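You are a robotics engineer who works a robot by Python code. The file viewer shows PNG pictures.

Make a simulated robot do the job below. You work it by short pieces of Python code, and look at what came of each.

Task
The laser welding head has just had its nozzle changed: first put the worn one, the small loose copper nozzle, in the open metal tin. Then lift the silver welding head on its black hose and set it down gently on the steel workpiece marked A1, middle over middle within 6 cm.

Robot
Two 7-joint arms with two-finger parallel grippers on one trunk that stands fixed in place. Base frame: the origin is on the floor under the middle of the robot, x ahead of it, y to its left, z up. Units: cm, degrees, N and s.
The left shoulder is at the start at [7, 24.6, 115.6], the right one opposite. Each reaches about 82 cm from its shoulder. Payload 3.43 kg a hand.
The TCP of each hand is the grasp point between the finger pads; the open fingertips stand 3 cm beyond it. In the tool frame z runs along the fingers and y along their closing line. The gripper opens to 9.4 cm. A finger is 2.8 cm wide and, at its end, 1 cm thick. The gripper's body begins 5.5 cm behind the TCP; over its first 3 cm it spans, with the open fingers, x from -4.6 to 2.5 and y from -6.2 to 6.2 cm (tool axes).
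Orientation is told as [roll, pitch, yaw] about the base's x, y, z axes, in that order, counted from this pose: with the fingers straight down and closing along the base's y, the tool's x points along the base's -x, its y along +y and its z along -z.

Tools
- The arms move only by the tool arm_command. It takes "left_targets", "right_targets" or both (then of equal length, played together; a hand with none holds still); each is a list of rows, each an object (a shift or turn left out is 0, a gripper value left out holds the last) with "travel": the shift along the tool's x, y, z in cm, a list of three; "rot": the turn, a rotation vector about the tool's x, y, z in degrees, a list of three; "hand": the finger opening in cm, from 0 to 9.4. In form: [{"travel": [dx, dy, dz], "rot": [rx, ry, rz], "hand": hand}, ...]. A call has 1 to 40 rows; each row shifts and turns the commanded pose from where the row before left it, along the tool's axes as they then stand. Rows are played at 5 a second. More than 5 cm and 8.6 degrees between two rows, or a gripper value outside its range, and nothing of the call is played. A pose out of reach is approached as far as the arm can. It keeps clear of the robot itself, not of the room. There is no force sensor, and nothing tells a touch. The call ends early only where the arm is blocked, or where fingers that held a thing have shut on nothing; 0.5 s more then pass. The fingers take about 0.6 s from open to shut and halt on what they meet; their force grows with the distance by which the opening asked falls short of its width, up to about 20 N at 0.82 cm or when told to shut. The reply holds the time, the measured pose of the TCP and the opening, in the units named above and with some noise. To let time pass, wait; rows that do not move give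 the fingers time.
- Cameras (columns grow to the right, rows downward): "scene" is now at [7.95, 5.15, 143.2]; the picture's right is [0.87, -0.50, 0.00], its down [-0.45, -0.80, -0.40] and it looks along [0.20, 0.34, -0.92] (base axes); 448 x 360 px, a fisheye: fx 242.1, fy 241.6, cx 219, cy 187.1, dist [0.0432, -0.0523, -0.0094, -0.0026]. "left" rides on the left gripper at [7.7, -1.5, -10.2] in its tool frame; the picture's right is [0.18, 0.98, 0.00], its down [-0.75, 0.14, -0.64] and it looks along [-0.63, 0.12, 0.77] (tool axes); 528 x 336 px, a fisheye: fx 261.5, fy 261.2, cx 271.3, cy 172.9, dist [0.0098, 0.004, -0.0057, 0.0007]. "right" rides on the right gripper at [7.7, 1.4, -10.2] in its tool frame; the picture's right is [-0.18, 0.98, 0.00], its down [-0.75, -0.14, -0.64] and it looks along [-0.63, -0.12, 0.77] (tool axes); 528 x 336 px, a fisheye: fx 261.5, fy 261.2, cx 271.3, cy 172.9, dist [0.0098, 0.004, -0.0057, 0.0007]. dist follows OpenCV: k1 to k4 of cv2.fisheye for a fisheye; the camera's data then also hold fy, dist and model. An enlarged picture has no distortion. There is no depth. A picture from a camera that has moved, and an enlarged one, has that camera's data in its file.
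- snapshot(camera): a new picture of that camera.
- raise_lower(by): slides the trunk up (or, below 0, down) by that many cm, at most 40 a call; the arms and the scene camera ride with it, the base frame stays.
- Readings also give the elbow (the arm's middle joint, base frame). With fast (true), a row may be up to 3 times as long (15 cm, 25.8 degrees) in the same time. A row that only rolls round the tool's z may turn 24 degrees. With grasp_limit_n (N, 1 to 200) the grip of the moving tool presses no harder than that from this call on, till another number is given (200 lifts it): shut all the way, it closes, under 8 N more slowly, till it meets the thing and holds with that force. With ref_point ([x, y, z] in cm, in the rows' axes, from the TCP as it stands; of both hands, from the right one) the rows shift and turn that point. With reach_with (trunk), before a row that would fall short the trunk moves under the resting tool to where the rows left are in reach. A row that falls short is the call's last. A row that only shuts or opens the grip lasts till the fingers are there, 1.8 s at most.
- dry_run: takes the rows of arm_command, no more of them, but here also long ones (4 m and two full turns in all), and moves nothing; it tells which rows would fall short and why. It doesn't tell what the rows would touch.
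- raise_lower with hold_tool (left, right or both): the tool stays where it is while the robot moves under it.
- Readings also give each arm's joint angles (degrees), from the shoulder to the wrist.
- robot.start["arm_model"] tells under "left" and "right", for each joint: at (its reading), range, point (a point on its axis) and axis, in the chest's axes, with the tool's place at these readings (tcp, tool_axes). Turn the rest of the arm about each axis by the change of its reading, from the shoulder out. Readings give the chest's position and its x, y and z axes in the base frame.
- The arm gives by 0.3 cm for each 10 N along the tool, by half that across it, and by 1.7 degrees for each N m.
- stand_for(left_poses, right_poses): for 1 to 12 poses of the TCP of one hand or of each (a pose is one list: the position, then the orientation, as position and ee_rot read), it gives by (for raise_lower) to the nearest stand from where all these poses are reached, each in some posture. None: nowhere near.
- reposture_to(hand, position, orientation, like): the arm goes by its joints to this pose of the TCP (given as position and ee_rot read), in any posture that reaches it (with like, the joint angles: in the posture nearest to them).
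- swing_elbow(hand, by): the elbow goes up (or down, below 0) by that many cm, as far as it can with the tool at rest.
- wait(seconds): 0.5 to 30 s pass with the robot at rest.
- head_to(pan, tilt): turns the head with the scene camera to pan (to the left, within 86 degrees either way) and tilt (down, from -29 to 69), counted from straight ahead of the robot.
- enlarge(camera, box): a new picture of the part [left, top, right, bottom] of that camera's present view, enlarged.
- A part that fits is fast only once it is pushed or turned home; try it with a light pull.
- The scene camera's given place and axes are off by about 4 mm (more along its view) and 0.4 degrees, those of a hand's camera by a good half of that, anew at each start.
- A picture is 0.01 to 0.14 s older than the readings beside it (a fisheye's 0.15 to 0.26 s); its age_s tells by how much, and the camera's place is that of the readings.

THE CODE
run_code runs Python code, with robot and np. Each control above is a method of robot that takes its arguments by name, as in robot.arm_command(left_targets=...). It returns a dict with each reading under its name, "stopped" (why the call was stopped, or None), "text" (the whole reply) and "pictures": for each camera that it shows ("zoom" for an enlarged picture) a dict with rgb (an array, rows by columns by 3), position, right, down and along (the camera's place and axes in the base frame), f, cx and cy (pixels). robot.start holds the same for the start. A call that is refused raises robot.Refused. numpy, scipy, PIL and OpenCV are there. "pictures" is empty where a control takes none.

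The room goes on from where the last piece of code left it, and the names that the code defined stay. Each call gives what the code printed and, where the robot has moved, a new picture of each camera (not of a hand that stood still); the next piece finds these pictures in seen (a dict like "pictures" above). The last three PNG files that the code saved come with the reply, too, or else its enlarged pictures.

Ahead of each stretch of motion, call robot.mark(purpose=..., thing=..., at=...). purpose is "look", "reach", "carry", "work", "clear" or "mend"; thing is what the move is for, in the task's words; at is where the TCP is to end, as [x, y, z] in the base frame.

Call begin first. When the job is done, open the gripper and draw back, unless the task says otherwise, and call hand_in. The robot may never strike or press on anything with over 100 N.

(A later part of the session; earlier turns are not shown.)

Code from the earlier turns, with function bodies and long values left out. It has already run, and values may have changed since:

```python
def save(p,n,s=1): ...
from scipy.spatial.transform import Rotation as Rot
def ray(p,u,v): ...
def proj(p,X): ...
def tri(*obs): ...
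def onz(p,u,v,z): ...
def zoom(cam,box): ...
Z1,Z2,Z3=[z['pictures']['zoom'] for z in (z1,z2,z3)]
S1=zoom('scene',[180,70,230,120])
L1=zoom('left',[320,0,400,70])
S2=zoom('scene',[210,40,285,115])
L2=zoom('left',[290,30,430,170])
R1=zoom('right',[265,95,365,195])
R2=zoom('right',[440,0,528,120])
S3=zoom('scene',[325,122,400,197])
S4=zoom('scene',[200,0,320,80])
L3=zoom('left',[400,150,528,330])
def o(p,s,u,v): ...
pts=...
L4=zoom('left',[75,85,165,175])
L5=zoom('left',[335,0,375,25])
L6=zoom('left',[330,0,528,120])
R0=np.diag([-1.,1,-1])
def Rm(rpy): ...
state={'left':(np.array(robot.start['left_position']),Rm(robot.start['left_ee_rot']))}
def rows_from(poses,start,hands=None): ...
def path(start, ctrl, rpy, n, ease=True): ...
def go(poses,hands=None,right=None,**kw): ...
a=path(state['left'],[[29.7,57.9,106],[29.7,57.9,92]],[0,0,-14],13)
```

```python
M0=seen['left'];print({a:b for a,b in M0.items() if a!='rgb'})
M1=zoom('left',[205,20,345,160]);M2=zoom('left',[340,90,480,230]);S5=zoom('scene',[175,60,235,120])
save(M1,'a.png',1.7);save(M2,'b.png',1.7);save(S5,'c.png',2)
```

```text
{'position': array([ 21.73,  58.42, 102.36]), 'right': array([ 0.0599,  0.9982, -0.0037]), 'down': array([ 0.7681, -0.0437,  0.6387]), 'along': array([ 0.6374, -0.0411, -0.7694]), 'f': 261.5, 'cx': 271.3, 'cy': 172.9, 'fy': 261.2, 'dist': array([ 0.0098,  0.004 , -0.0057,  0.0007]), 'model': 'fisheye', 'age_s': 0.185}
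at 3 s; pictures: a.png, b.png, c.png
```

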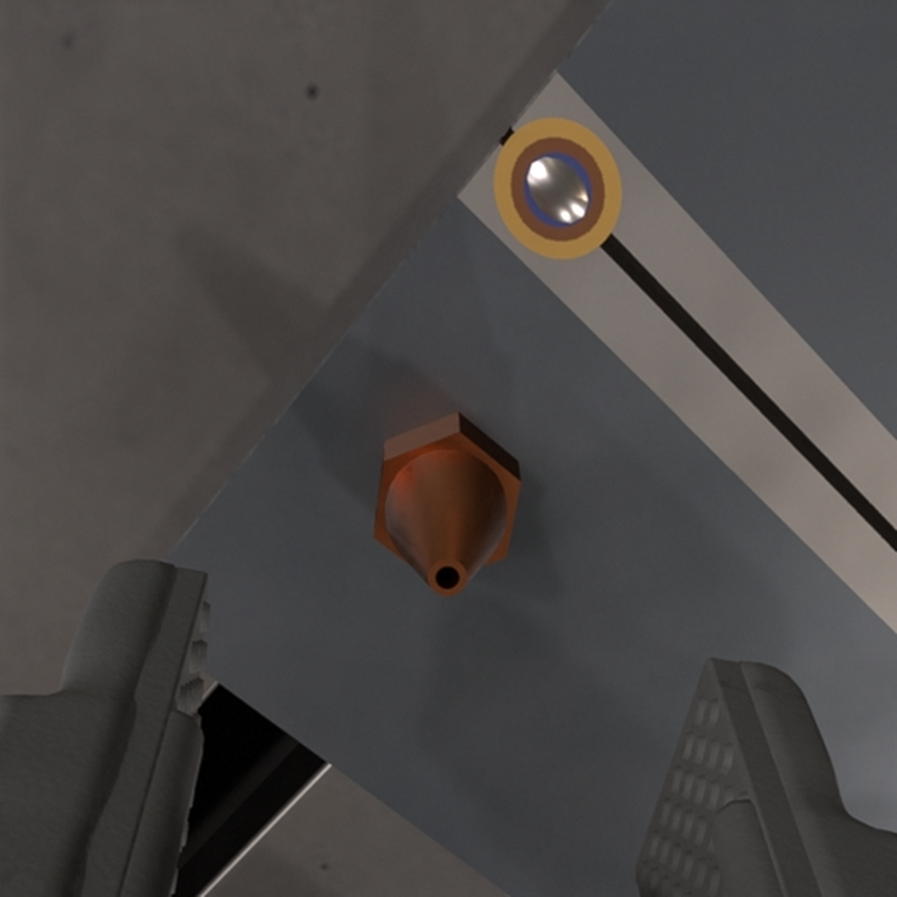

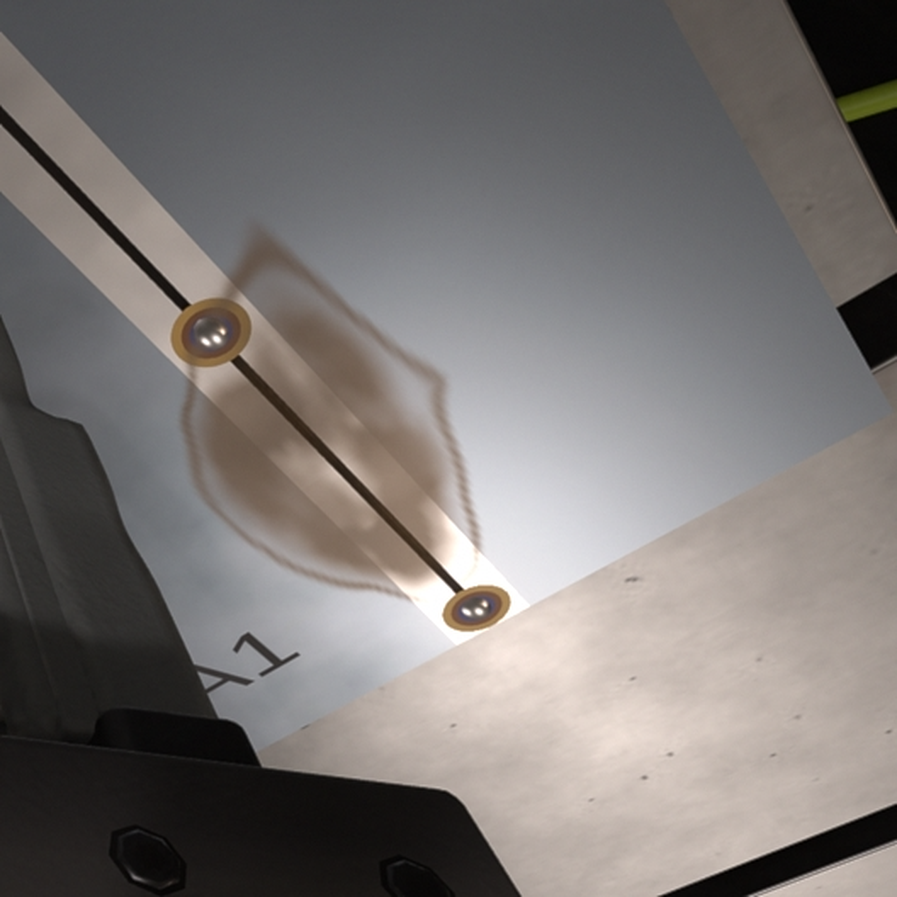

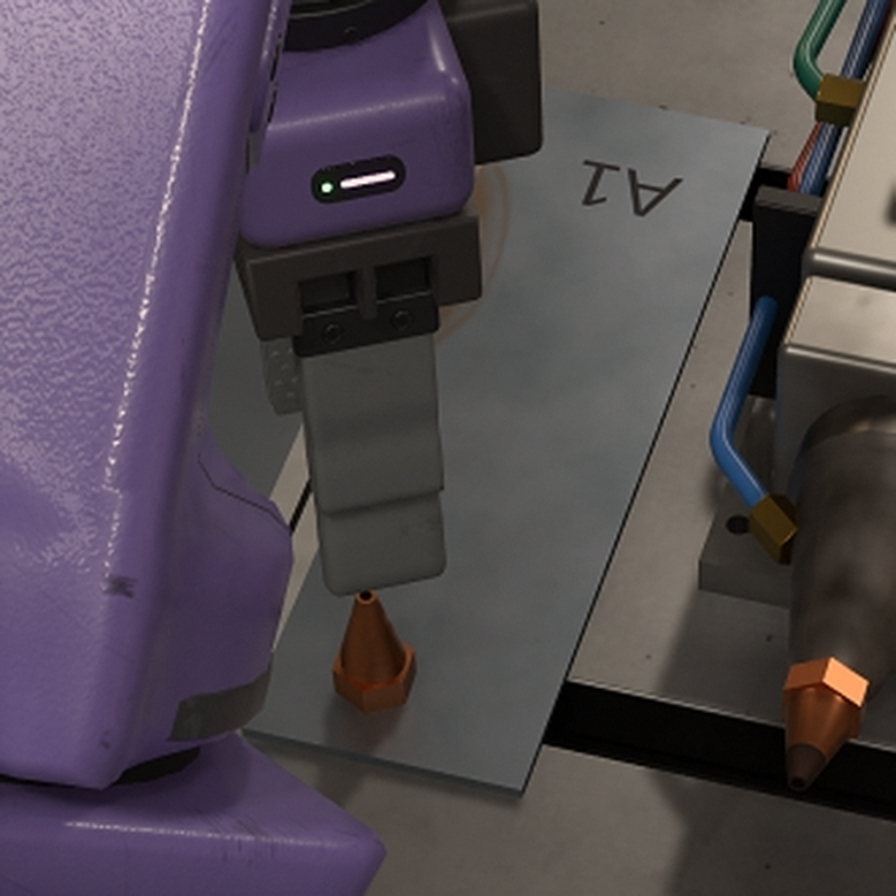

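```python
from scipy.optimize import least_squares
pts['nozzle tip'].append(o(M1,1.7,447,577))
pts['spot near'].append(o(M1,1.7,558,188))
pts['spot mid'].append(o(M2,1.7,211,332))
pts['spot far'].append(o(M2,1.7,476,608))
for k in ['nozzle tip','spot near','spot mid','spot far']: print(k,tri(*pts[k]))
camof={}
def reg(name,*ps):
    for p in ps: camof[id(p)]=name
reg('scene',Z1,Z2,S1,S2,S3,S4,S5);reg('left',Z3,L1,L2,L3,L4,L5,L6,M1,M2);reg('right',R1,R2)
def corr(p,x):
    A=np.array([p['right'],p['down'],p['along']]).T
    A2=A@Rot.from_rotvec(np.radians(x[3:])).as_matrix()
    q={k:v for k,v in p.items()};q['position']=p['position']+A@x[:3];q['right'],q['down'],q['along']=A2.T
    return q
names=['scene','left','right']
def ba(keys):
    X0=np.array([tri(*pts[k])[0] for k in keys])
    def f(x):
        c=x[:18].reshape(3,6);X=x[18:].reshape(-1,3)
        res=list(c[0]/np.array([.3,.3,.5,.3,.3,.3]))+list(c[1]/.17)+list(c[2]/.17)
        cache={}
        for k,Y in zip(keys,X):
            for p,u,v in pts[k]:
                if id(p) not in cache: cache[id(p)]=corr(p,c[names.index(camof[id(p)])])
                oo,d=ray(cache[id(p)],u,v);e=np.cross(Y-oo,d)
                res+=list(e/0.08)
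        return np.array(res)
    s=least_squares(f,np.r_[np.zeros(18),X0.ravel()],loss='soft_l1',f_scale=2)
    return s.x[:18].reshape(3,6),dict(zip(keys,s.x[18:].reshape(-1,3).round(2))),s
keys=[k for k in pts if any(camof[id(q[0])]=='left' for q in pts[k])]
C,P,s=ba(keys);print(C.round(2),np.abs(s.fun).max(),s.cost)
for k in P: print(k,P[k])
def cc(p): return corr(p,C[names.index(camof[id(p)])])
print('tips',onz(*o(cc(M1),1.7,206,572),89.0),onz(*o(cc(M1),1.7,709,658),89.0))
print('tips raw',onz(*o(M1,1.7,206,572),89.0),onz(*o(M1,1.7,709,658),89.0))
print([onz(*o(cc(M1),1.7,*q),83.3) for q in [(384,460),(460,432),(521,481),(505,557),(374,535)]])
```

```text
nozzle tip (array([29.66, 58.09, 85.34]), [0.4, 0.25, 0.24, 0.23])
spot near (array([25.78, 59.77, 82.45]), [0.13, 0.22, 0.1])
spot mid (array([34.1 , 67.89, 82.37]), [0.51, 0.28, 0.27, 0.29])
spot far (array([42.34, 76.19, 82.27]), [0.56, 0.36, 0.3, 0.28])
[[-0.08 -0.07  0.22  0.05 -0.28 -0.29]
 [-0.05  0.05  0.03 -0.   -0.06  0.19]
 [-0.01 -0.06 -0.06 -0.05 -0.01 -0.26]] 1.8789036484789579 19.387099789863633
nozzle tip [29.51 58.14 85.3 ]
plate c near [31.16 53.18 82.13]
plate c far [48.65 70.66 82.4 ]
spot mid [33.94 67.94 82.32]
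spot far [42.13 76.14 82.32]
spot near [25.76 59.77 82.26]
head tip [35.38 46.82 86.46]
hole front right [46.18 51.54 82.88]
hole front left [40.11 57.63 82.88]
hole rear right 1 [56.06 61.45 82.93]
base c fr [45.67 50.01 82.74]
front blk top R [44.84 51.8  89.58]
front blk top L [40.36 56.13 89.7 ]
body top fR [47.09 53.84 89.84]
body top fL [42.35 58.28 89.89]
body top rL [49.53 65.62 89.66]
cam lens [46.68 58.14 91.33]
cam top fR [49.43 58.27 92.62]
cam top fL [47.05 60.99 92.37]
cam top rL [50.2  64.19 92.31]
green fitting [46.54 63.97 88.93]
bracket top [42.58 61.34 89.36]
tin near-right [57.    6.22 87.61]
tin far-right [68.3   4.87 87.74]
tin near-left [58.69 21.74 87.97]
tin floor far-right [67.83  5.22 82.51]
strip3 corner [67.36 15.49 82.68]
strip2 corner [66.14 12.07 82.72]
strip1 corner [64.99  8.72 82.68]
tips [27.63 55.79 89.  ] [28.88 60.83 89.  ]
tips raw [27.58 55.85 89.  ] [28.82 60.89 89.  ]
[array([28.69, 57.34, 83.3 ]), array([28.39, 58.38, 83.3 ]), array([29.09, 59.17, 83.3 ]), array([30.16, 58.93, 83.3 ]), array([29.73, 57.11, 83.3 ])]
at 3 s; pictures: none, as the robot has not moved
```

```python
robot.mark(purpose='reach',thing='worn copper nozzle',at=[29.6,58.08,85.5])
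a=path(state['left'],[[29.6,58.08,85.5]],[0,0,-14],6)
r=go(a+[a[-1]],hands=[None]*6+[0],grasp_limit_n=14)
save(zoom('left',[215,60,345,190]),'a.png',1.5)
```

```text
time: 6.3
left_position: [29.6, 58.03, 85.53]
left_ee_rot: [-0.1, 0.1, -14.2]
left_finger_gap: 1.83
left_joint angles: [138.7, 28.3, -47.3, 107.7, 38.7, -33.3, -84.5]
left_elbow: [24.73, 40.1, 132.41]
right_position: [41.68, 7.86, 117.99]
right_ee_rot: [0.1, 0.0, 0.0]
right_finger_gap: 9.4
right_joint angles: [134.7, 2.3, 74.9, 78.9, 101.7, 107.7, -144.5]
right_elbow: [28.42, -22.88, 135.47]
left joints allow a turn about the tool's z of: [140.0, -270.0]
trunk travel left (down, up): [-73.6, 10.4]
chest position: [-0.01, 0.06, 115.65]
chest axes: [[1.0, 0.0, -0.0001], [0.0, 1.0, -0.0002], [0.0001, 0.0002, 1.0]]
head pan, tilt: [60.3, 66.6]
aim [29.6  58.08 85.5 ] stopped None
at 6 s; pictures: scene, left, a.png
```

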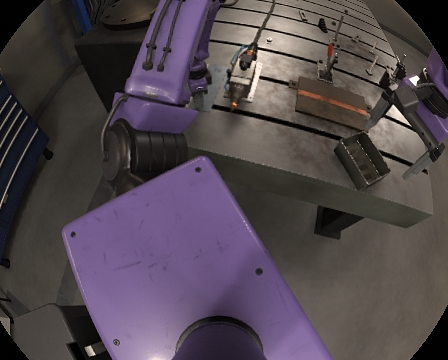

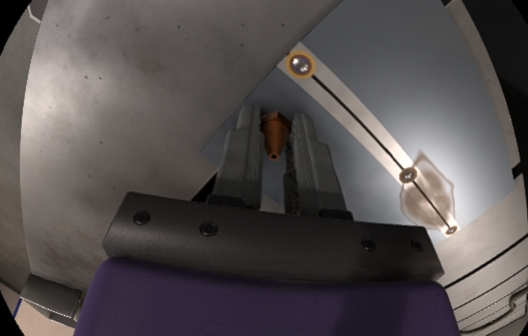

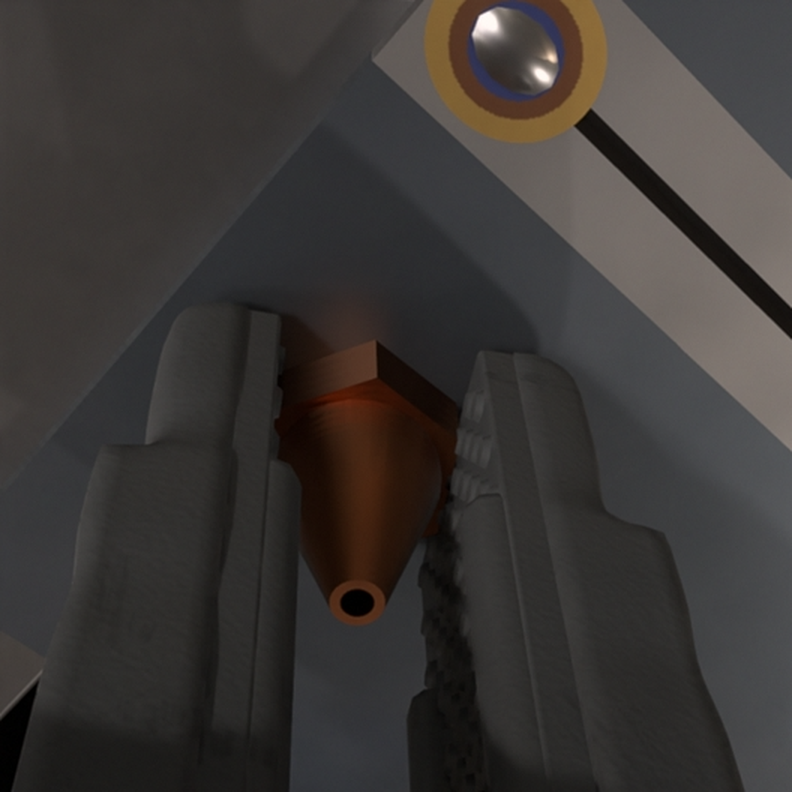

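```python
print('strip3',[onz(*o(cc(R1),1.7,*q),82.65) for q in [(466,303),(542,301),(538,515),(466,521)]])
def plan(x,y):
    c=path(state['left'],[[29.6,58.08,103],[31,56,105],[x,y,105],[x,y,95]],[0,0,-7],24)
    d=path(c[-1],[[x,y,86]],[0,0,-7],4)
    return c,d
c,d=plan(64,14.6)
print(np.array([q[0] for q in c]).round(1))
print(robot.dry_run(left_targets=rows_from(c+d,state['left']))['text'])
rr=path(state['right'],[[39,-6,118]],[0,0,0],12);rr=rr+[rr[-1]]*16
print(robot.dry_run(left_targets=rows_from(c+d,state['left']),right_targets=rows_from(rr,state['right']))['text'])
```

```text
strip3 [array([60.97, 14.13, 82.65]), array([61.24, 15.88, 82.65]), array([67.39, 15.53, 82.65]), array([67.25, 13.73, 82.65])]
[[ 29.6  58.1  86.7]
 [ 29.6  58.   88.4]
 [ 29.7  57.9  90.4]
 [ 29.9  57.6  92.8]
 [ 30.5  56.9  95.3]
 [ 31.5  55.6  97.8]
 [ 33.1  53.6  99.7]
 [ 35.   51.1 101. ]
 [ 37.2  48.4 101.9]
 [ 39.4  45.5 102.4]
 [ 41.7  42.6 102.8]
 [ 44.1  39.6 102.9]
 [ 46.5  36.7 102.9]
 [ 48.8  33.7 102.8]
 [ 51.1  30.9 102.5]
 [ 53.3  28.1 102.1]
 [ 55.4  25.4 101.6]
 [ 57.3  23.  101.1]
 [ 59.1  20.7 100.4]
 [ 60.7  18.7  99.5]
 [ 62.1  17.   98.6]
 [ 63.2  15.6  97.5]
 [ 63.8  14.8  96.2]
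 [ 64.   14.6  95. ]]
left hand would fall short: row 22 (row 22: the arm would meet the other arm; short by 0.9 cm and 0.0 degrees; another posture of the arm reaches the last pose; with reach_with the robot looks for a place from which the rows are in reach)
every row is in reach
at 6 s; pictures: scene
```

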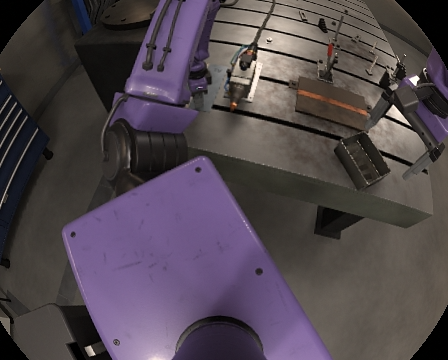

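```python
robot.mark(purpose='carry',thing='worn copper nozzle to the open metal tin',at=[64,14.8,86])
c,d=plan(64,14.8)
r=go(c,right=rr[:24])
T1=zoom('left',[170,10,390,210]);save(T1,'a.png',1.7)
T2=zoom('scene',[320,100,420,200]);save(T2,'b.png',2)
```

```text
time: 11.6
left_position: [63.94, 14.81, 95.11]
left_ee_rot: [-0.2, -0.1, -7.2]
left_finger_gap: 1.83
left_joint angles: [119.5, -13.2, -3.0, 57.0, 30.9, -73.5, 18.5]
left_elbow: [33.08, 18.09, 126.87]
right_position: [39.08, -6.01, 117.91]
right_ee_rot: [0.1, 0.0, 0.0]
right_finger_gap: 9.4
right_joint angles: [140.1, 29.5, 72.3, 105.4, 99.1, 107.8, -145.9]
right_elbow: [24.54, -36.39, 135.29]
left joints allow a turn about the tool's z of: [220.0, -110.0]
right joints allow a turn about the tool's z of: [330.0, -20.0]
trunk travel left (down, up): [-73.6, 10.4]
chest position: [0.01, 0.06, 115.72]
chest axes: [[1.0, 0.0, -0.0003], [0.0, 1.0, -0.0002], [0.0003, 0.0002, 1.0]]
head pan, tilt: [60.3, 66.6]
aim [64.  14.8 95. ] stopped None
at 12 s; pictures: scene, right, left, a.png, b.png
```

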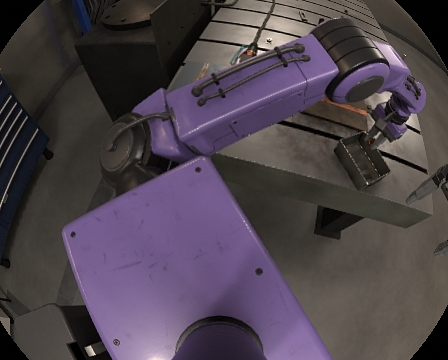

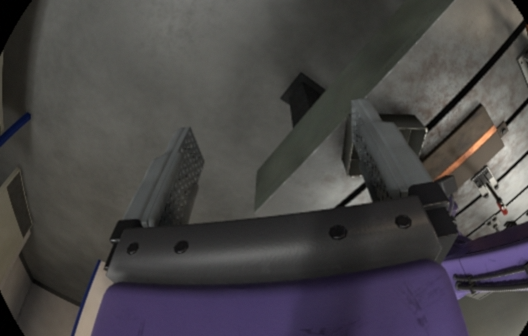

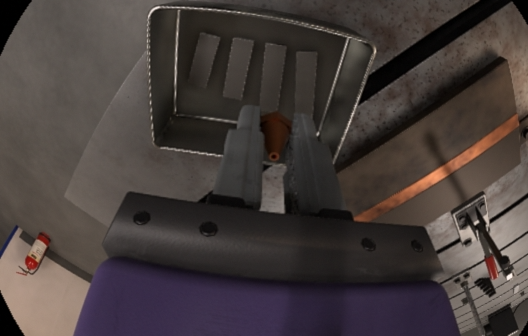

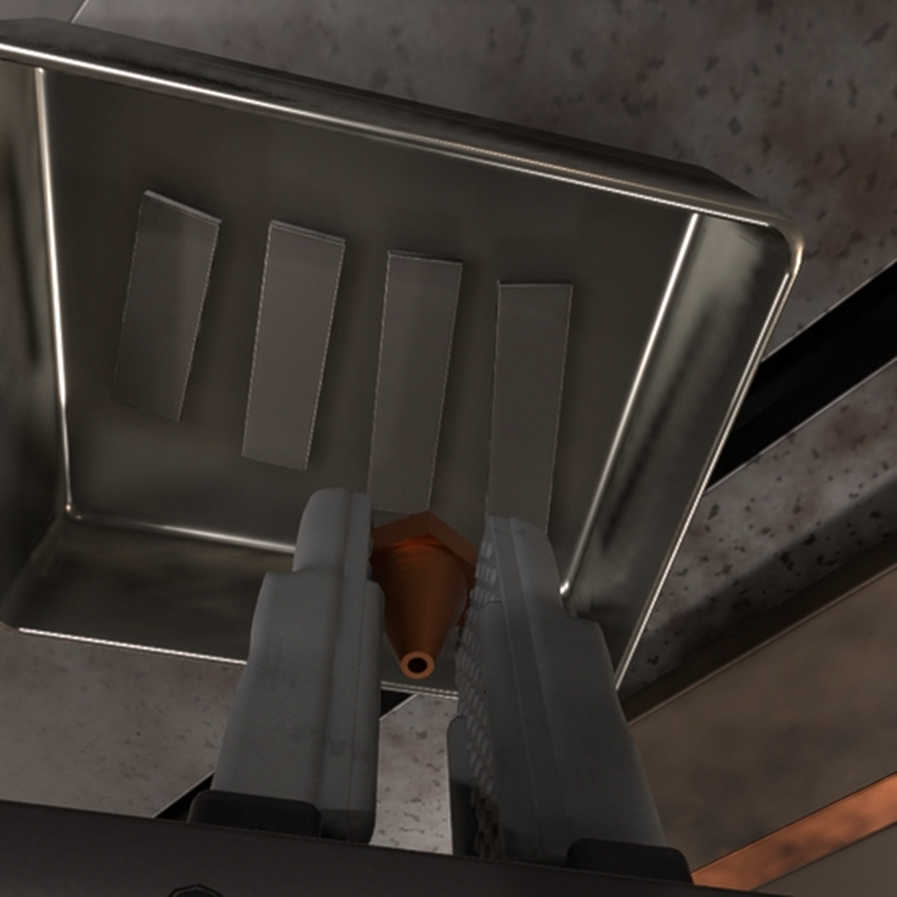

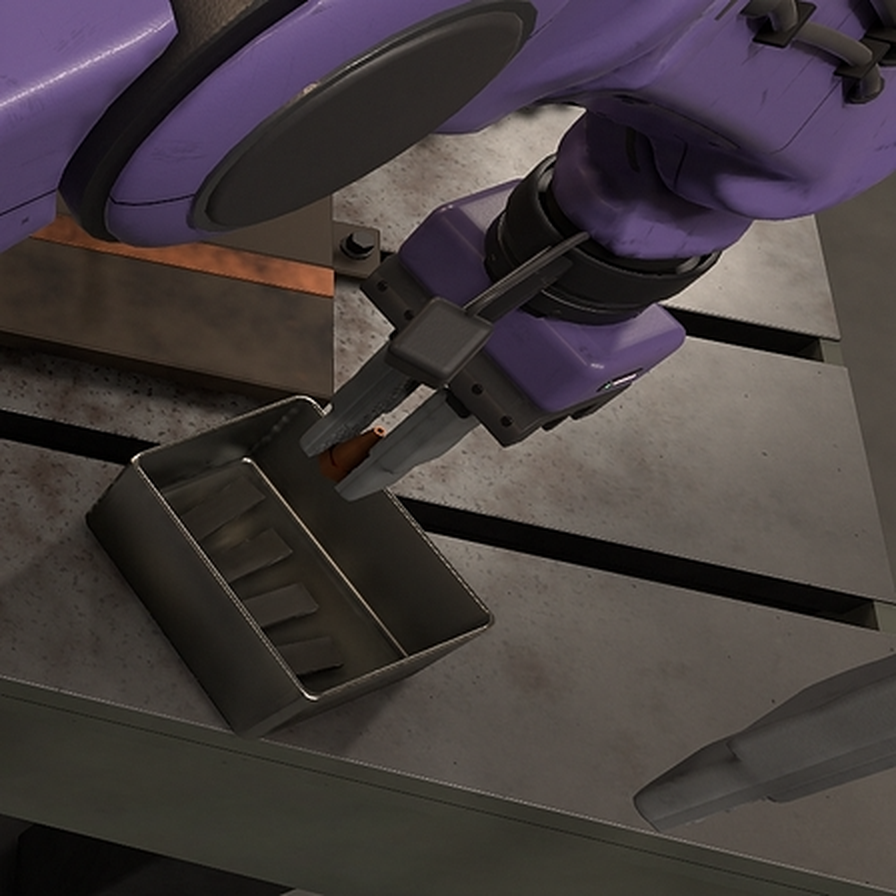

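```python
reg('left',T1)
pts['strip3 corner'].append(o(T1,1.7,429,512))
pts['strip2 corner'].append(o(T1,1.7,307,470))
pts['strip1 corner'].append(o(T1,1.7,178,421))
pts['tin floor far-right'].append(o(T1,1.7,69,513))
pts['tin near-left'].append(o(T1,1.7,799,233))
C,P,s=ba(keys);print(C.round(2),np.abs(s.fun).max(),s.cost)
for k in P: print(k,P[k])
print('strip3',[onz(*o(cc(T1),1.7,*q),P['strip3 corner'][2]) for q in [(389,256),(461,264),(429,512),(368,507)]])
```

```text
[[-0.08  0.03  0.08  0.05 -0.27 -0.27]
 [-0.01  0.02  0.06 -0.09 -0.07  0.16]
 [-0.09 -0.02 -0.07 -0.08 -0.04 -0.26]] 1.773111542831618 23.88103279654551
nozzle tip [29.55 58.18 85.2 ]
plate c near [31.2  53.25 81.97]
plate c far [48.74 70.75 82.27]
spot mid [34.   68.01 82.21]
spot far [42.2  76.23 82.23]
spot near [25.79 59.81 82.15]
head tip [35.43 46.87 86.31]
hole front right [46.28 51.6  82.72]
hole front left [40.19 57.71 82.73]
hole rear right 1 [56.2  61.55 82.77]
base c fr [45.77 50.06 82.58]
front blk top R [44.92 51.86 89.46]
front blk top L [40.43 56.19 89.58]
body top fR [47.19 53.9  89.71]
body top fL [42.42 58.35 89.78]
body top rL [49.61 65.7  89.56]
cam lens [46.77 58.21 91.22]
cam top fR [49.53 58.34 92.51]
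cam top fL [47.13 61.07 92.26]
cam top rL [50.29 64.28 92.21]
green fitting [46.62 64.06 88.81]
bracket top [42.65 61.41 89.25]
tin near-right [57.17  6.09 87.41]
tin far-right [68.54  4.73 87.55]
tin near-left [59.03 21.61 87.56]
tin floor far-right [68.15  5.06 82.25]
strip3 corner [67.52 15.42 82.52]
strip2 corner [66.38 11.97 82.49]
strip1 corner [65.22  8.59 82.46]
strip3 [array([60.92, 14.04, 82.52]), array([61.  , 15.76, 82.52]), array([67.45, 15.46, 82.52]), array([67.4 , 13.72, 82.52])]
at 12 s; pictures: none, as the robot has not moved
```

```python
robot.mark(purpose='carry',thing='worn copper nozzle into the open metal tin',at=[63.9,14.72,85.8])
d=path(state['left'],[[63.9,14.72,85.8]],[0,0,-7],8)
r=go(d)
save(zoom('left',[215,60,345,190]),'a.png',1.3)
robot.mark(purpose='clear',thing='worn copper nozzle in the tin',at=[63.9,14.72,85.8])
r=go([d[-1]],hands=[4.0])
save(zoom('left',[215,60,345,190]),'b.png',1.3)
```

```text
time: 13.5
left_position: [63.84, 14.68, 86.19]
left_ee_rot: [-0.1, -0.2, -7.2]
left_finger_gap: 1.83
left_joint angles: [108.1, -13.3, -4.4, 52.7, 27.9, -64.9, 15.9]
left_elbow: [34.63, 18.22, 121.54]
right_position: [38.96, -6.11, 117.93]
right_ee_rot: [0.1, 0.0, 0.0]
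right_finger_gap: 9.4
right_joint angles: [140.1, 29.5, 72.3, 105.4, 99.1, 107.8, -145.9]
right_elbow: [24.54, -36.39, 135.29]
left joints allow a turn about the tool's z of: [220.0, -140.0]
trunk travel left (down, up): [-73.6, 10.4]
chest position: [-0.17, -0.11, 115.73]
chest axes: [[1.0, 0.0001, 0.0006], [-0.0001, 1.0, 0.0], [-0.0006, 0.0, 1.0]]
head pan, tilt: [60.3, 66.6]
aim [63.9  14.72 85.8 ] stopped None
time: 14.1
left_position: [63.85, 14.77, 85.94]
left_ee_rot: [-0.1, -0.1, -7.3]
left_finger_gap: 4.01
left_joint angles: [108.0, -13.4, -4.5, 52.8, 27.8, -64.6, 15.8]
left_elbow: [34.87, 18.3, 121.57]
right_position: [39.02, -6.03, 117.86]
right_ee_rot: [0.1, 0.0, 0.0]
right_finger_gap: 9.4
right_joint angles: [140.1, 29.5, 72.3, 105.4, 99.1, 107.9, -145.9]
right_elbow: [24.54, -36.39, 135.29]
left joints allow a turn about the tool's z of: [220.0, -140.0]
trunk travel left (down, up): [-73.6, 10.4]
chest position: [0.06, -0.08, 115.73]
chest axes: [[1.0, 0.0, -0.0001], [0.0, 1.0, 0.0001], [0.0001, -0.0001, 1.0]]
head pan, tilt: [60.3, 66.6]
aim [63.9  14.72 85.8 ] stopped None
at 14 s; pictures: scene, left, a.png, b.png
```

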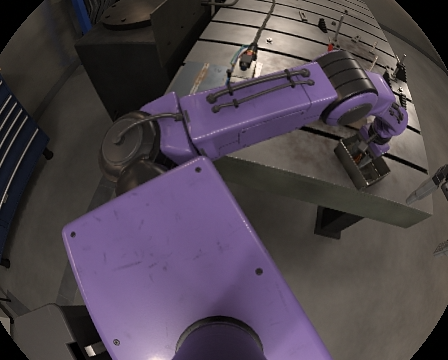

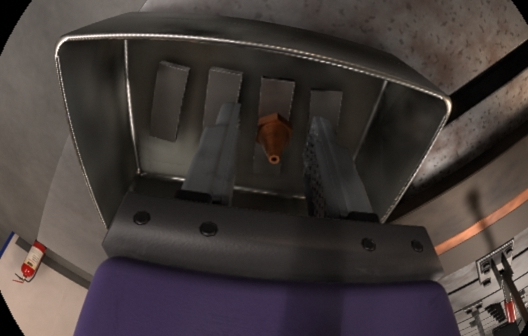

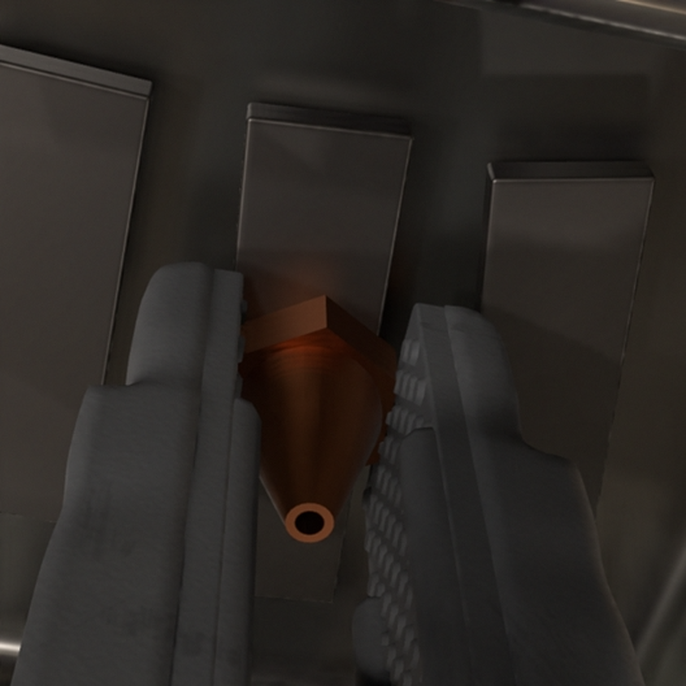

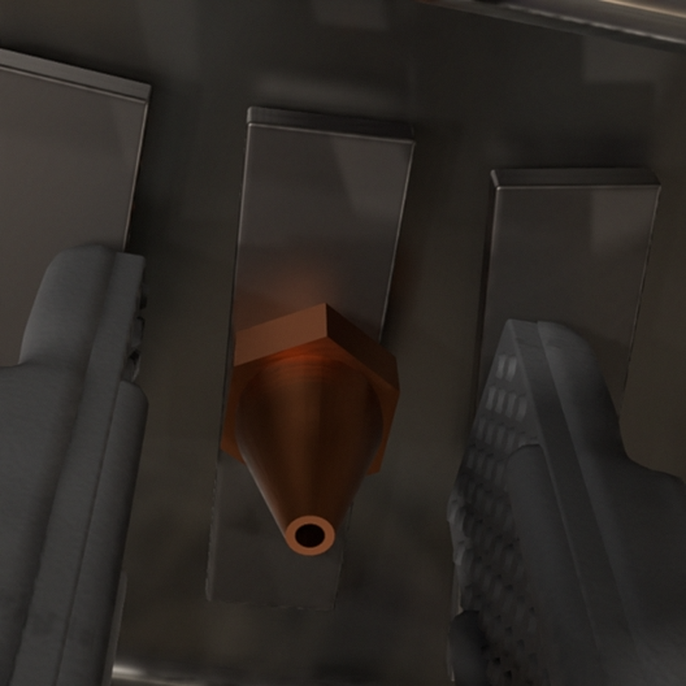

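```python
dv=P['hole rear right 1']-P['hole front right'];yawH=np.degrees(np.arctan2(dv[1],dv[0]));print(yawH)
ax=np.array([np.cos(np.radians(yawH)),np.sin(np.radians(yawH)),0]);lf=np.array([-ax[1],ax[0],0])
O=(P['hole front right']+P['hole front left'])/2;O[2]=0
def H(X): X=np.array(X)-O;return np.array([X@ax,X@lf,X[2]]).round(2)
def W(s,l,z): return O+s*ax+l*lf+np.array([0,0,z])
for k in P:
    if not('tin ' in k or 'strip' in k): print(k,H(P[k]))
def onl(p,u,v,l=0):
    oo,d=ray(p,u,v);return H(oo+d*(l-(oo-O)@lf)/(d@lf))
print('collar top',onl(*o(cc(S2),2,508,66)),'gold ring top',onl(*o(cc(S2),2,462,180)),'red',onl(*o(cc(S2),2,456,196)))
print('base rear corner',H(onz(*o(cc(S2),2,581,331),82.72)))
print('base bottom front',H(onz(*o(cc(S2),2,455,775),81.95)))
def t(*ob): X,e=tri(*[(cc(p),u,v) for p,u,v in ob]);return H(X),e
print('blue at bracket',t(o(S2,2,234,511),o(L2,1.7,437,367)))
print('blue bend',t(o(S2,2,199,611),o(L2,1.7,385,234),o(R2,1.7,653,545)))
print('green bend',t(o(S2,2,260,329),o(L2,1.7,553,538),o(R2,1.7,746,661)))
print('green bend2',t(o(S2,2,398,110),o(L2,1.7,598,817),o(R2,1.7,737,797)))
print('bracket rear outer',t(o(S2,2,229,423),o(L2,1.7,491,409)))
print('red fitting',onl(*o(cc(L2),1.7,458,484),3.2))
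Q1=zoom('scene',[205,25,285,105]);save(Q1,'a.png',2)
Q2=zoom('scene',[70,0,290,130]);save(Q2,'b.png',2)
save(R2,'c.png',2.5)
```

```text
45.08650589226548
nozzle tip [-7.17 12.18 85.2 ]
plate c near [-9.49  7.53 81.97]
plate c far [15.28  7.47 82.27]
spot mid [ 2.94 15.97 82.21]
spot far [14.55 15.97 82.23]
spot near [-8.67 15.99 82.15]
head tip [-1.102e+01  3.000e-02  8.631e+01]
hole front right [-1.000e-02 -4.310e+00  8.272e+01]
hole front left [1.000e-02 4.310e+00 8.273e+01]
hole rear right 1 [14.04 -4.31 82.77]
base c fr [-1.46 -5.04 82.58]
front blk top R [-0.79 -3.17 89.46]
front blk top L [-0.89  3.07 89.58]
body top fR [ 2.26 -3.33 89.71]
body top fL [ 2.04  3.19 89.78]
body top rL [12.32  3.28 89.56]
cam lens [5.010e+00 1.000e-02 9.122e+01]
cam top fR [ 7.05 -1.86 92.51]
cam top fL [ 7.29  1.77 92.26]
cam top rL [11.8   1.8  92.21]
green fitting [ 9.05  4.24 88.81]
bracket top [ 4.37  5.18 89.25]
collar top [26.99 -0.   88.41] gold ring top [17.77 -0.   90.04] red [16.69  0.   90.16]
base rear corner [21.04 -5.03 82.72]
base bottom front [-1.57 -5.03 81.95]
blue at bracket (array([ 3.83,  4.65, 86.43]), [0.04, 0.04])
blue bend (array([-0.91,  4.68, 86.38]), [0.08, 0.01, 0.08])
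green bend (array([10.76,  5.62, 88.23]), [0.04, 0.01, 0.03])
green bend2 (array([23.34,  3.54, 88.5 ]), [0.09, 0.13, 0.13])
bracket rear outer (array([ 4.72,  5.16, 89.17]), [0.03, 0.03])
red fitting [ 5.38  3.2  91.08]
at 14 s; pictures: a.png, b.png, c.png
```

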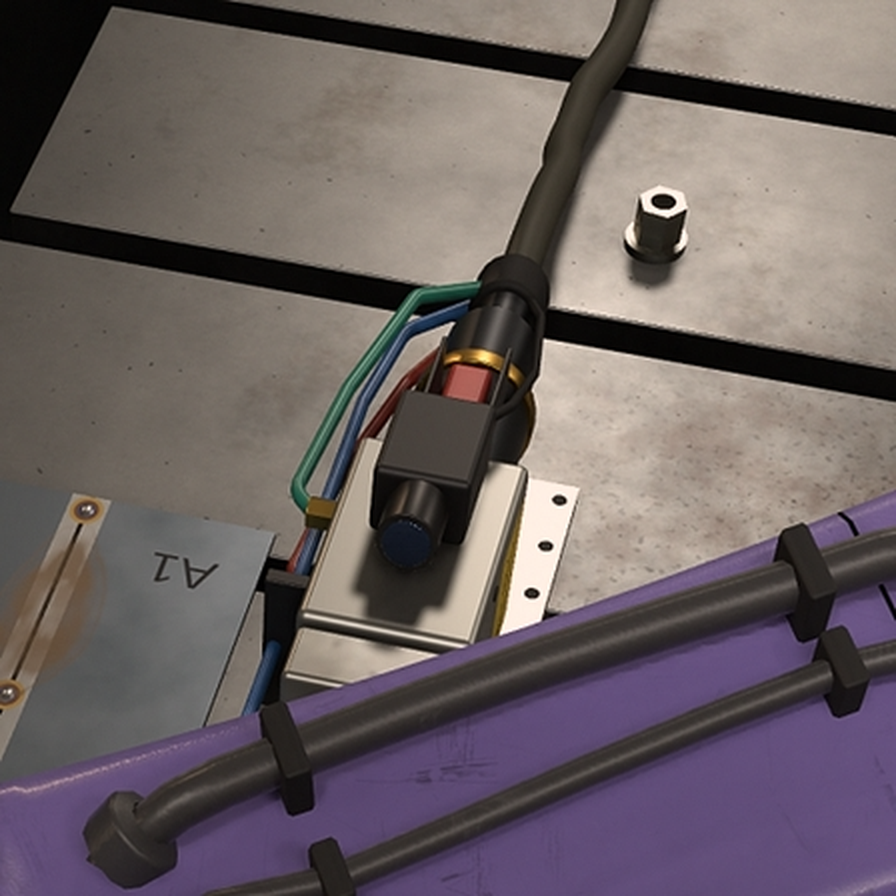

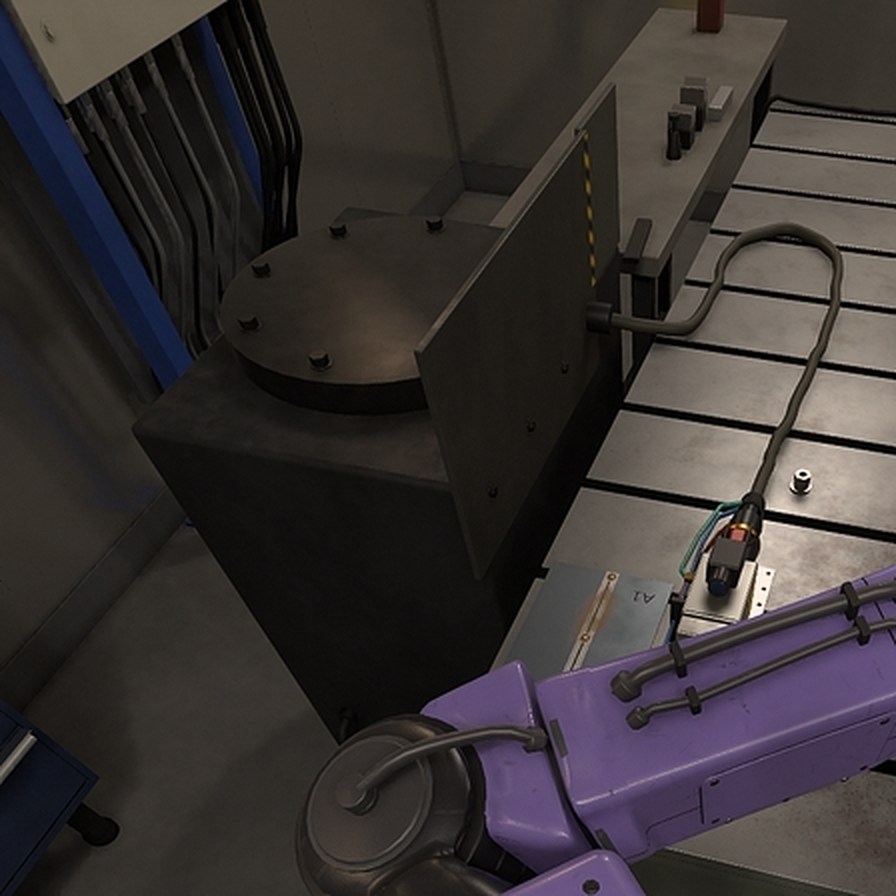

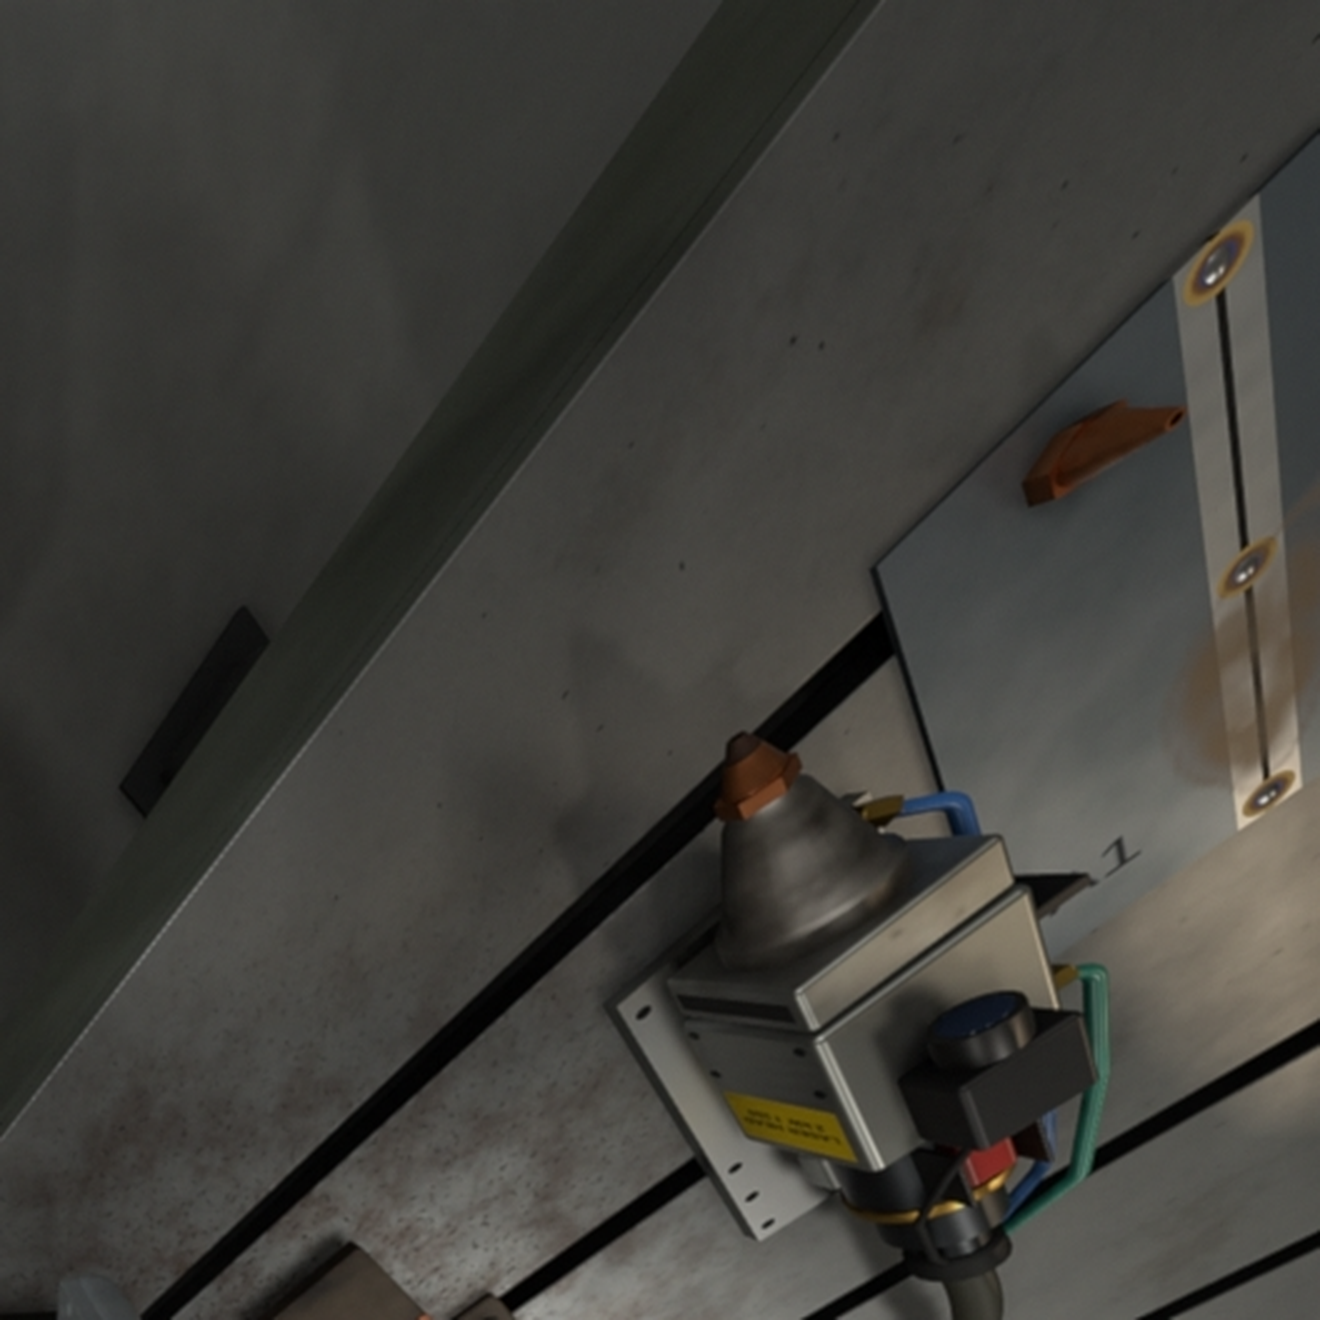

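```python
reg('scene',Q1,Q2)
print('panel corner',t(o(Q2,2,480,578),o(L6,1.7,442,668)))
print('red',t(o(S2,2,432,192),o(L2,1.7,491,762),o(R2,2.5,1015,1160)))
g=W(6.6,0,98.5);print(g)
a=path(state['left'],[[63.9,14.72,103],[63.9,14.72,105],[g[0],g[1],109],g],[0,0,yawH],22)
# keep the yaw till the fingers are out of the tin
n=len(a);a=[(q,Rm([0,0,-7+(yawH+7)*np.clip((i-3)/(n-6),0,1)])) for i,(q,_) in enumerate(a)]
print(np.array([q[0] for q in a]).round(1))
dn=path(a[-1],[W(6.6,0,90)],[0,0,yawH],3);up=path(dn[-1],[W(6.6,0,95)],[0,0,yawH],2);ov=path(up[-1],[W(0.9,16,95)],[0,0,yawH],5);d2=path(ov[-1],[W(0.9,16,90)],[0,0,yawH],2)
tx=robot.dry_run(left_targets=rows_from(a+dn+up+ov+d2,state['left']))['text'];print(tx)
if 'every row' in tx:
    robot.mark(purpose='reach',thing='silver welding head',at=W(6.6,0,90).round(1).tolist())
    r=go(a,hands=[None]*7+list(np.linspace(4.6,9,8))+[None]*7)
    G1=zoom('left',[170,20,400,230]);save(G1,'a.png',2)
    G2=zoom('scene',[205,35,285,115]);save(G2,'b.png',2)
```

```text
panel corner (array([15.16, 36.34, 77.31]), [0.06, 0.06])
red (array([17.47,  0.86, 89.64]), [0.12, 0.09, 0.05])
[47.89485329 59.32894559 98.5       ]
[[ 63.9  14.7  87. ]
 [ 63.9  14.7  88.7]
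 [ 63.9  14.8  90.8]
 [ 63.8  15.1  93.2]
 [ 63.5  15.7  95.9]
 [ 63.   17.2  98.5]
 [ 62.2  19.5 100.6]
 [ 61.1  22.4 102.1]
 [ 60.   25.6 103.2]
 [ 58.8  29.  104. ]
 [ 57.5  32.4 104.4]
 [ 56.3  35.9 104.7]
 [ 55.   39.4 104.9]
 [ 53.8  42.8 104.8]
 [ 52.7  46.  104.6]
 [ 51.6  49.  104.3]
 [ 50.6  51.9 103.8]
 [ 49.7  54.4 103.1]
 [ 48.9  56.5 102.2]
 [ 48.3  58.2 101. ]
 [ 48.   59.1  99.7]
 [ 47.9  59.3  98.5]]
every row is in reach
time: 19.0
left_position: [47.8, 59.26, 98.51]
left_ee_rot: [0.0, 0.1, 45.0]
left_finger_gap: 9.02
left_joint angles: [136.3, 24.4, -34.4, 73.6, 28.8, -68.9, 18.1]
left_elbow: [26.62, 37.72, 132.47]
right_position: [39.03, -6.02, 117.86]
right_ee_rot: [0.1, 0.0, 0.0]
right_finger_gap: 9.4
right_joint angles: [140.2, 29.5, 72.3, 105.4, 99.1, 107.9, -146.0]
right_elbow: [24.54, -36.39, 135.29]
left joints allow a turn about the tool's z of: [230.0, -170.0]
trunk travel left (down, up): [-73.6, 10.4]
chest position: [0.07, -0.04, 115.71]
chest axes: [[1.0, 0.0, -0.0002], [0.0, 1.0, -0.0003], [0.0002, 0.0003, 1.0]]
head pan, tilt: [60.3, 66.6]
aim [47.89485329 59.32894559 98.5       ] stopped None
at 19 s; pictures: scene, left, a.png, b.png
```

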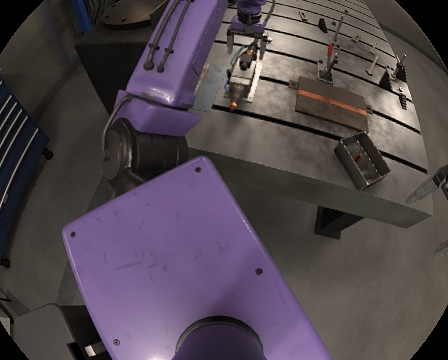

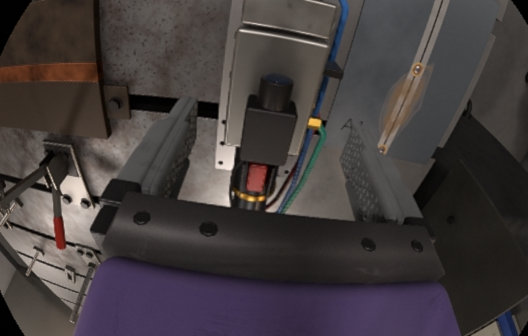

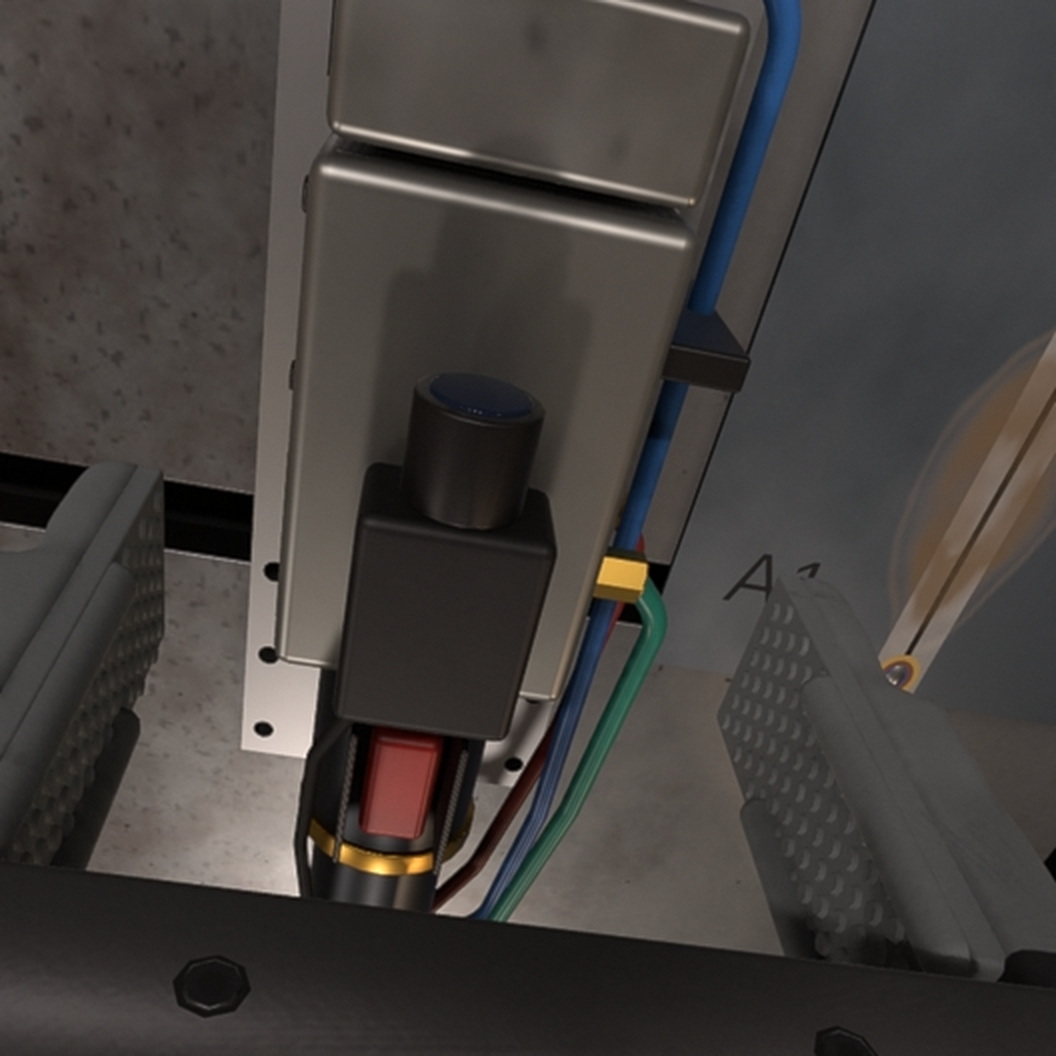

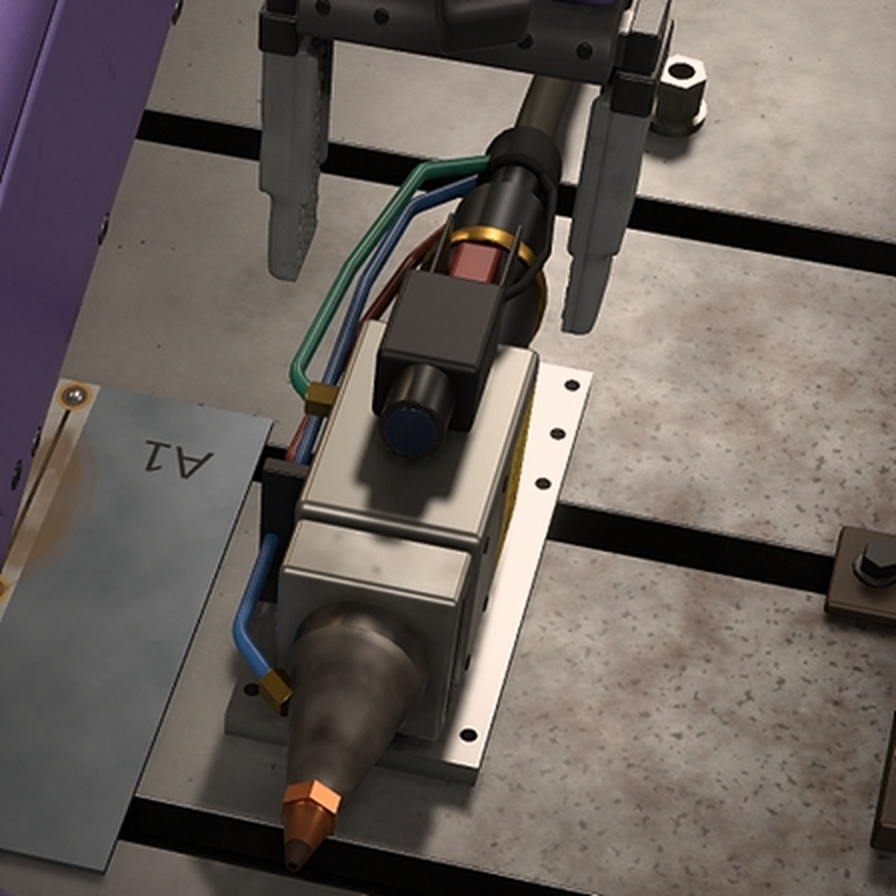

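```python
reg('left',G1);reg('scene',G2)
def hz(p,s,u,v,z): return H(onz(*o(cc(p),s,u,v),z))
print('bracket fo',t(o(G1,2,748,361),o(L2,1.7,488,393),o(G2,2,262,463)))
print('bracket ro',t(o(G1,2,737,391),o(L2,1.7,491,409),o(G2,2,265,458)))
print('body fL',t(o(G1,2,686,240),*pts['body top fL']),'fR',t(o(G1,2,323,168),*pts['body top fR']))
print('bracket',[hz(G1,2,*q,89.2) for q in [(748,361),(737,391),(664,377)]])
print('fit',t(o(G1,2,647,567),o(L2,1.7,518,517)))
print('fitting',[hz(G1,2,*q,88.3) for q in [(608,546),(643,553)]],[hz(G1,2,*q,88.8) for q in [(605,558),(647,567),(640,593)]])
print('body sides',[hz(G1,2,*q,89.5) for q in [(310,175),(276,650),(694,240),(558,695)]])
print('blue',[hz(G1,2,*q,86.4) for q in [(650,438),(671,442),(620,540),(640,545)]])
print('holes',[hz(G1,2,*q,82.73) for q in [(271,571),(267,654),(263,729),(514,765),(240,749)]])
print('tips',hz(G1,2,161,471,95.5),hz(G1,2,781,575,95.5),hz(G1,2,164,640,95.5),hz(G1,2,717,718,95.5))
print(H(r['left_position']))
```

```text
bracket fo (array([ 3.77,  5.11, 89.8 ]), [0.05, 0.07, 0.04])
bracket ro (array([ 4.41,  5.14, 89.52]), [0.07, 0.13, 0.06])
body fL (array([ 2.01,  3.2 , 89.82]), [0.08, 0.05, 0.03, 0.08]) fR (array([ 2.19, -3.25, 89.74]), [0.3, 0.1, 0.03, 0.25])
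bracket [array([ 3.87,  5.29, 89.2 ]), array([ 4.44,  5.28, 89.2 ]), array([ 4.44,  3.8 , 89.2 ])]
fit (array([ 8.08,  4.51, 90.06]), [0.09, 0.09])
fitting [array([ 8.53,  3.96, 88.3 ]), array([ 8.55,  4.8 , 88.3 ])] [array([ 8.58,  3.85, 88.8 ]), array([ 8.63,  4.84, 88.8 ]), array([ 9.29,  4.88, 88.8 ])]
body sides [array([ 2.23, -3.19, 89.5 ]), array([11.85, -3.14, 89.5 ]), array([ 2.01,  3.5 , 89.5 ]), array([11.93,  3.56, 89.5 ])]
blue [array([ 6.62,  4.66, 86.4 ]), array([ 6.63,  5.16, 86.4 ]), array([ 9.21,  4.7 , 86.4 ]), array([ 9.25,  5.23, 86.4 ])]
holes [array([13.71, -4.1 , 82.73]), array([16.65, -4.05, 82.73]), array([19.64, -4.  , 82.73]), array([19.69,  4.54, 82.73]), array([20.64, -4.72, 82.73])]
tips [ 5.11 -4.34 95.5 ] [ 5.11  4.76 95.5 ] [ 7.91 -4.32 95.5 ] [ 7.82  4.74 95.5 ]
[6.480e+00 2.000e-02 9.851e+01]
at 19 s; pictures: none, as the robot has not moved
```

```python
g=W(6.65,0,89.9)
robot.mark(purpose='reach',thing='silver welding head',at=g.round(1).tolist())
a=path(state['left'],[g],[0,0,yawH],8)
r=go(a+[a[-1]],hands=[8.6,8.3]+[None]*6+[0],grasp_limit_n=200)
G3=zoom('left',[150,20,420,240]);save(G3,'a.png',2)
G4=zoom('scene',[205,35,285,115]);save(G4,'b.png',2)
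```

```text
time: 21.8
left_position: [47.94, 59.27, 89.88]
left_ee_rot: [-0.2, 0.2, 44.9]
left_finger_gap: 7.47
left_joint angles: [126.1, 28.4, -29.6, 72.1, 27.7, -58.8, 13.7]
left_elbow: [28.35, 39.99, 128.0]
right_position: [39.06, -6.05, 117.85]
right_ee_rot: [0.1, 0.0, 0.0]
right_finger_gap: 9.4
right_joint angles: [140.2, 29.5, 72.3, 105.4, 99.1, 107.9, -146.0]
right_elbow: [24.54, -36.39, 135.29]
left joints allow a turn about the tool's z of: [230.0, -170.0]
trunk travel left (down, up): [-73.6, 10.4]
chest position: [0.11, -0.07, 115.71]
chest axes: [[1.0, -0.0003, -0.0006], [0.0003, 1.0, 0.0], [0.0006, 0.0, 1.0]]
head pan, tilt: [60.3, 66.6]
aim [47.93015521 59.36435426 89.9       ] stopped None
at 22 s; pictures: scene, left, a.png, b.png
```

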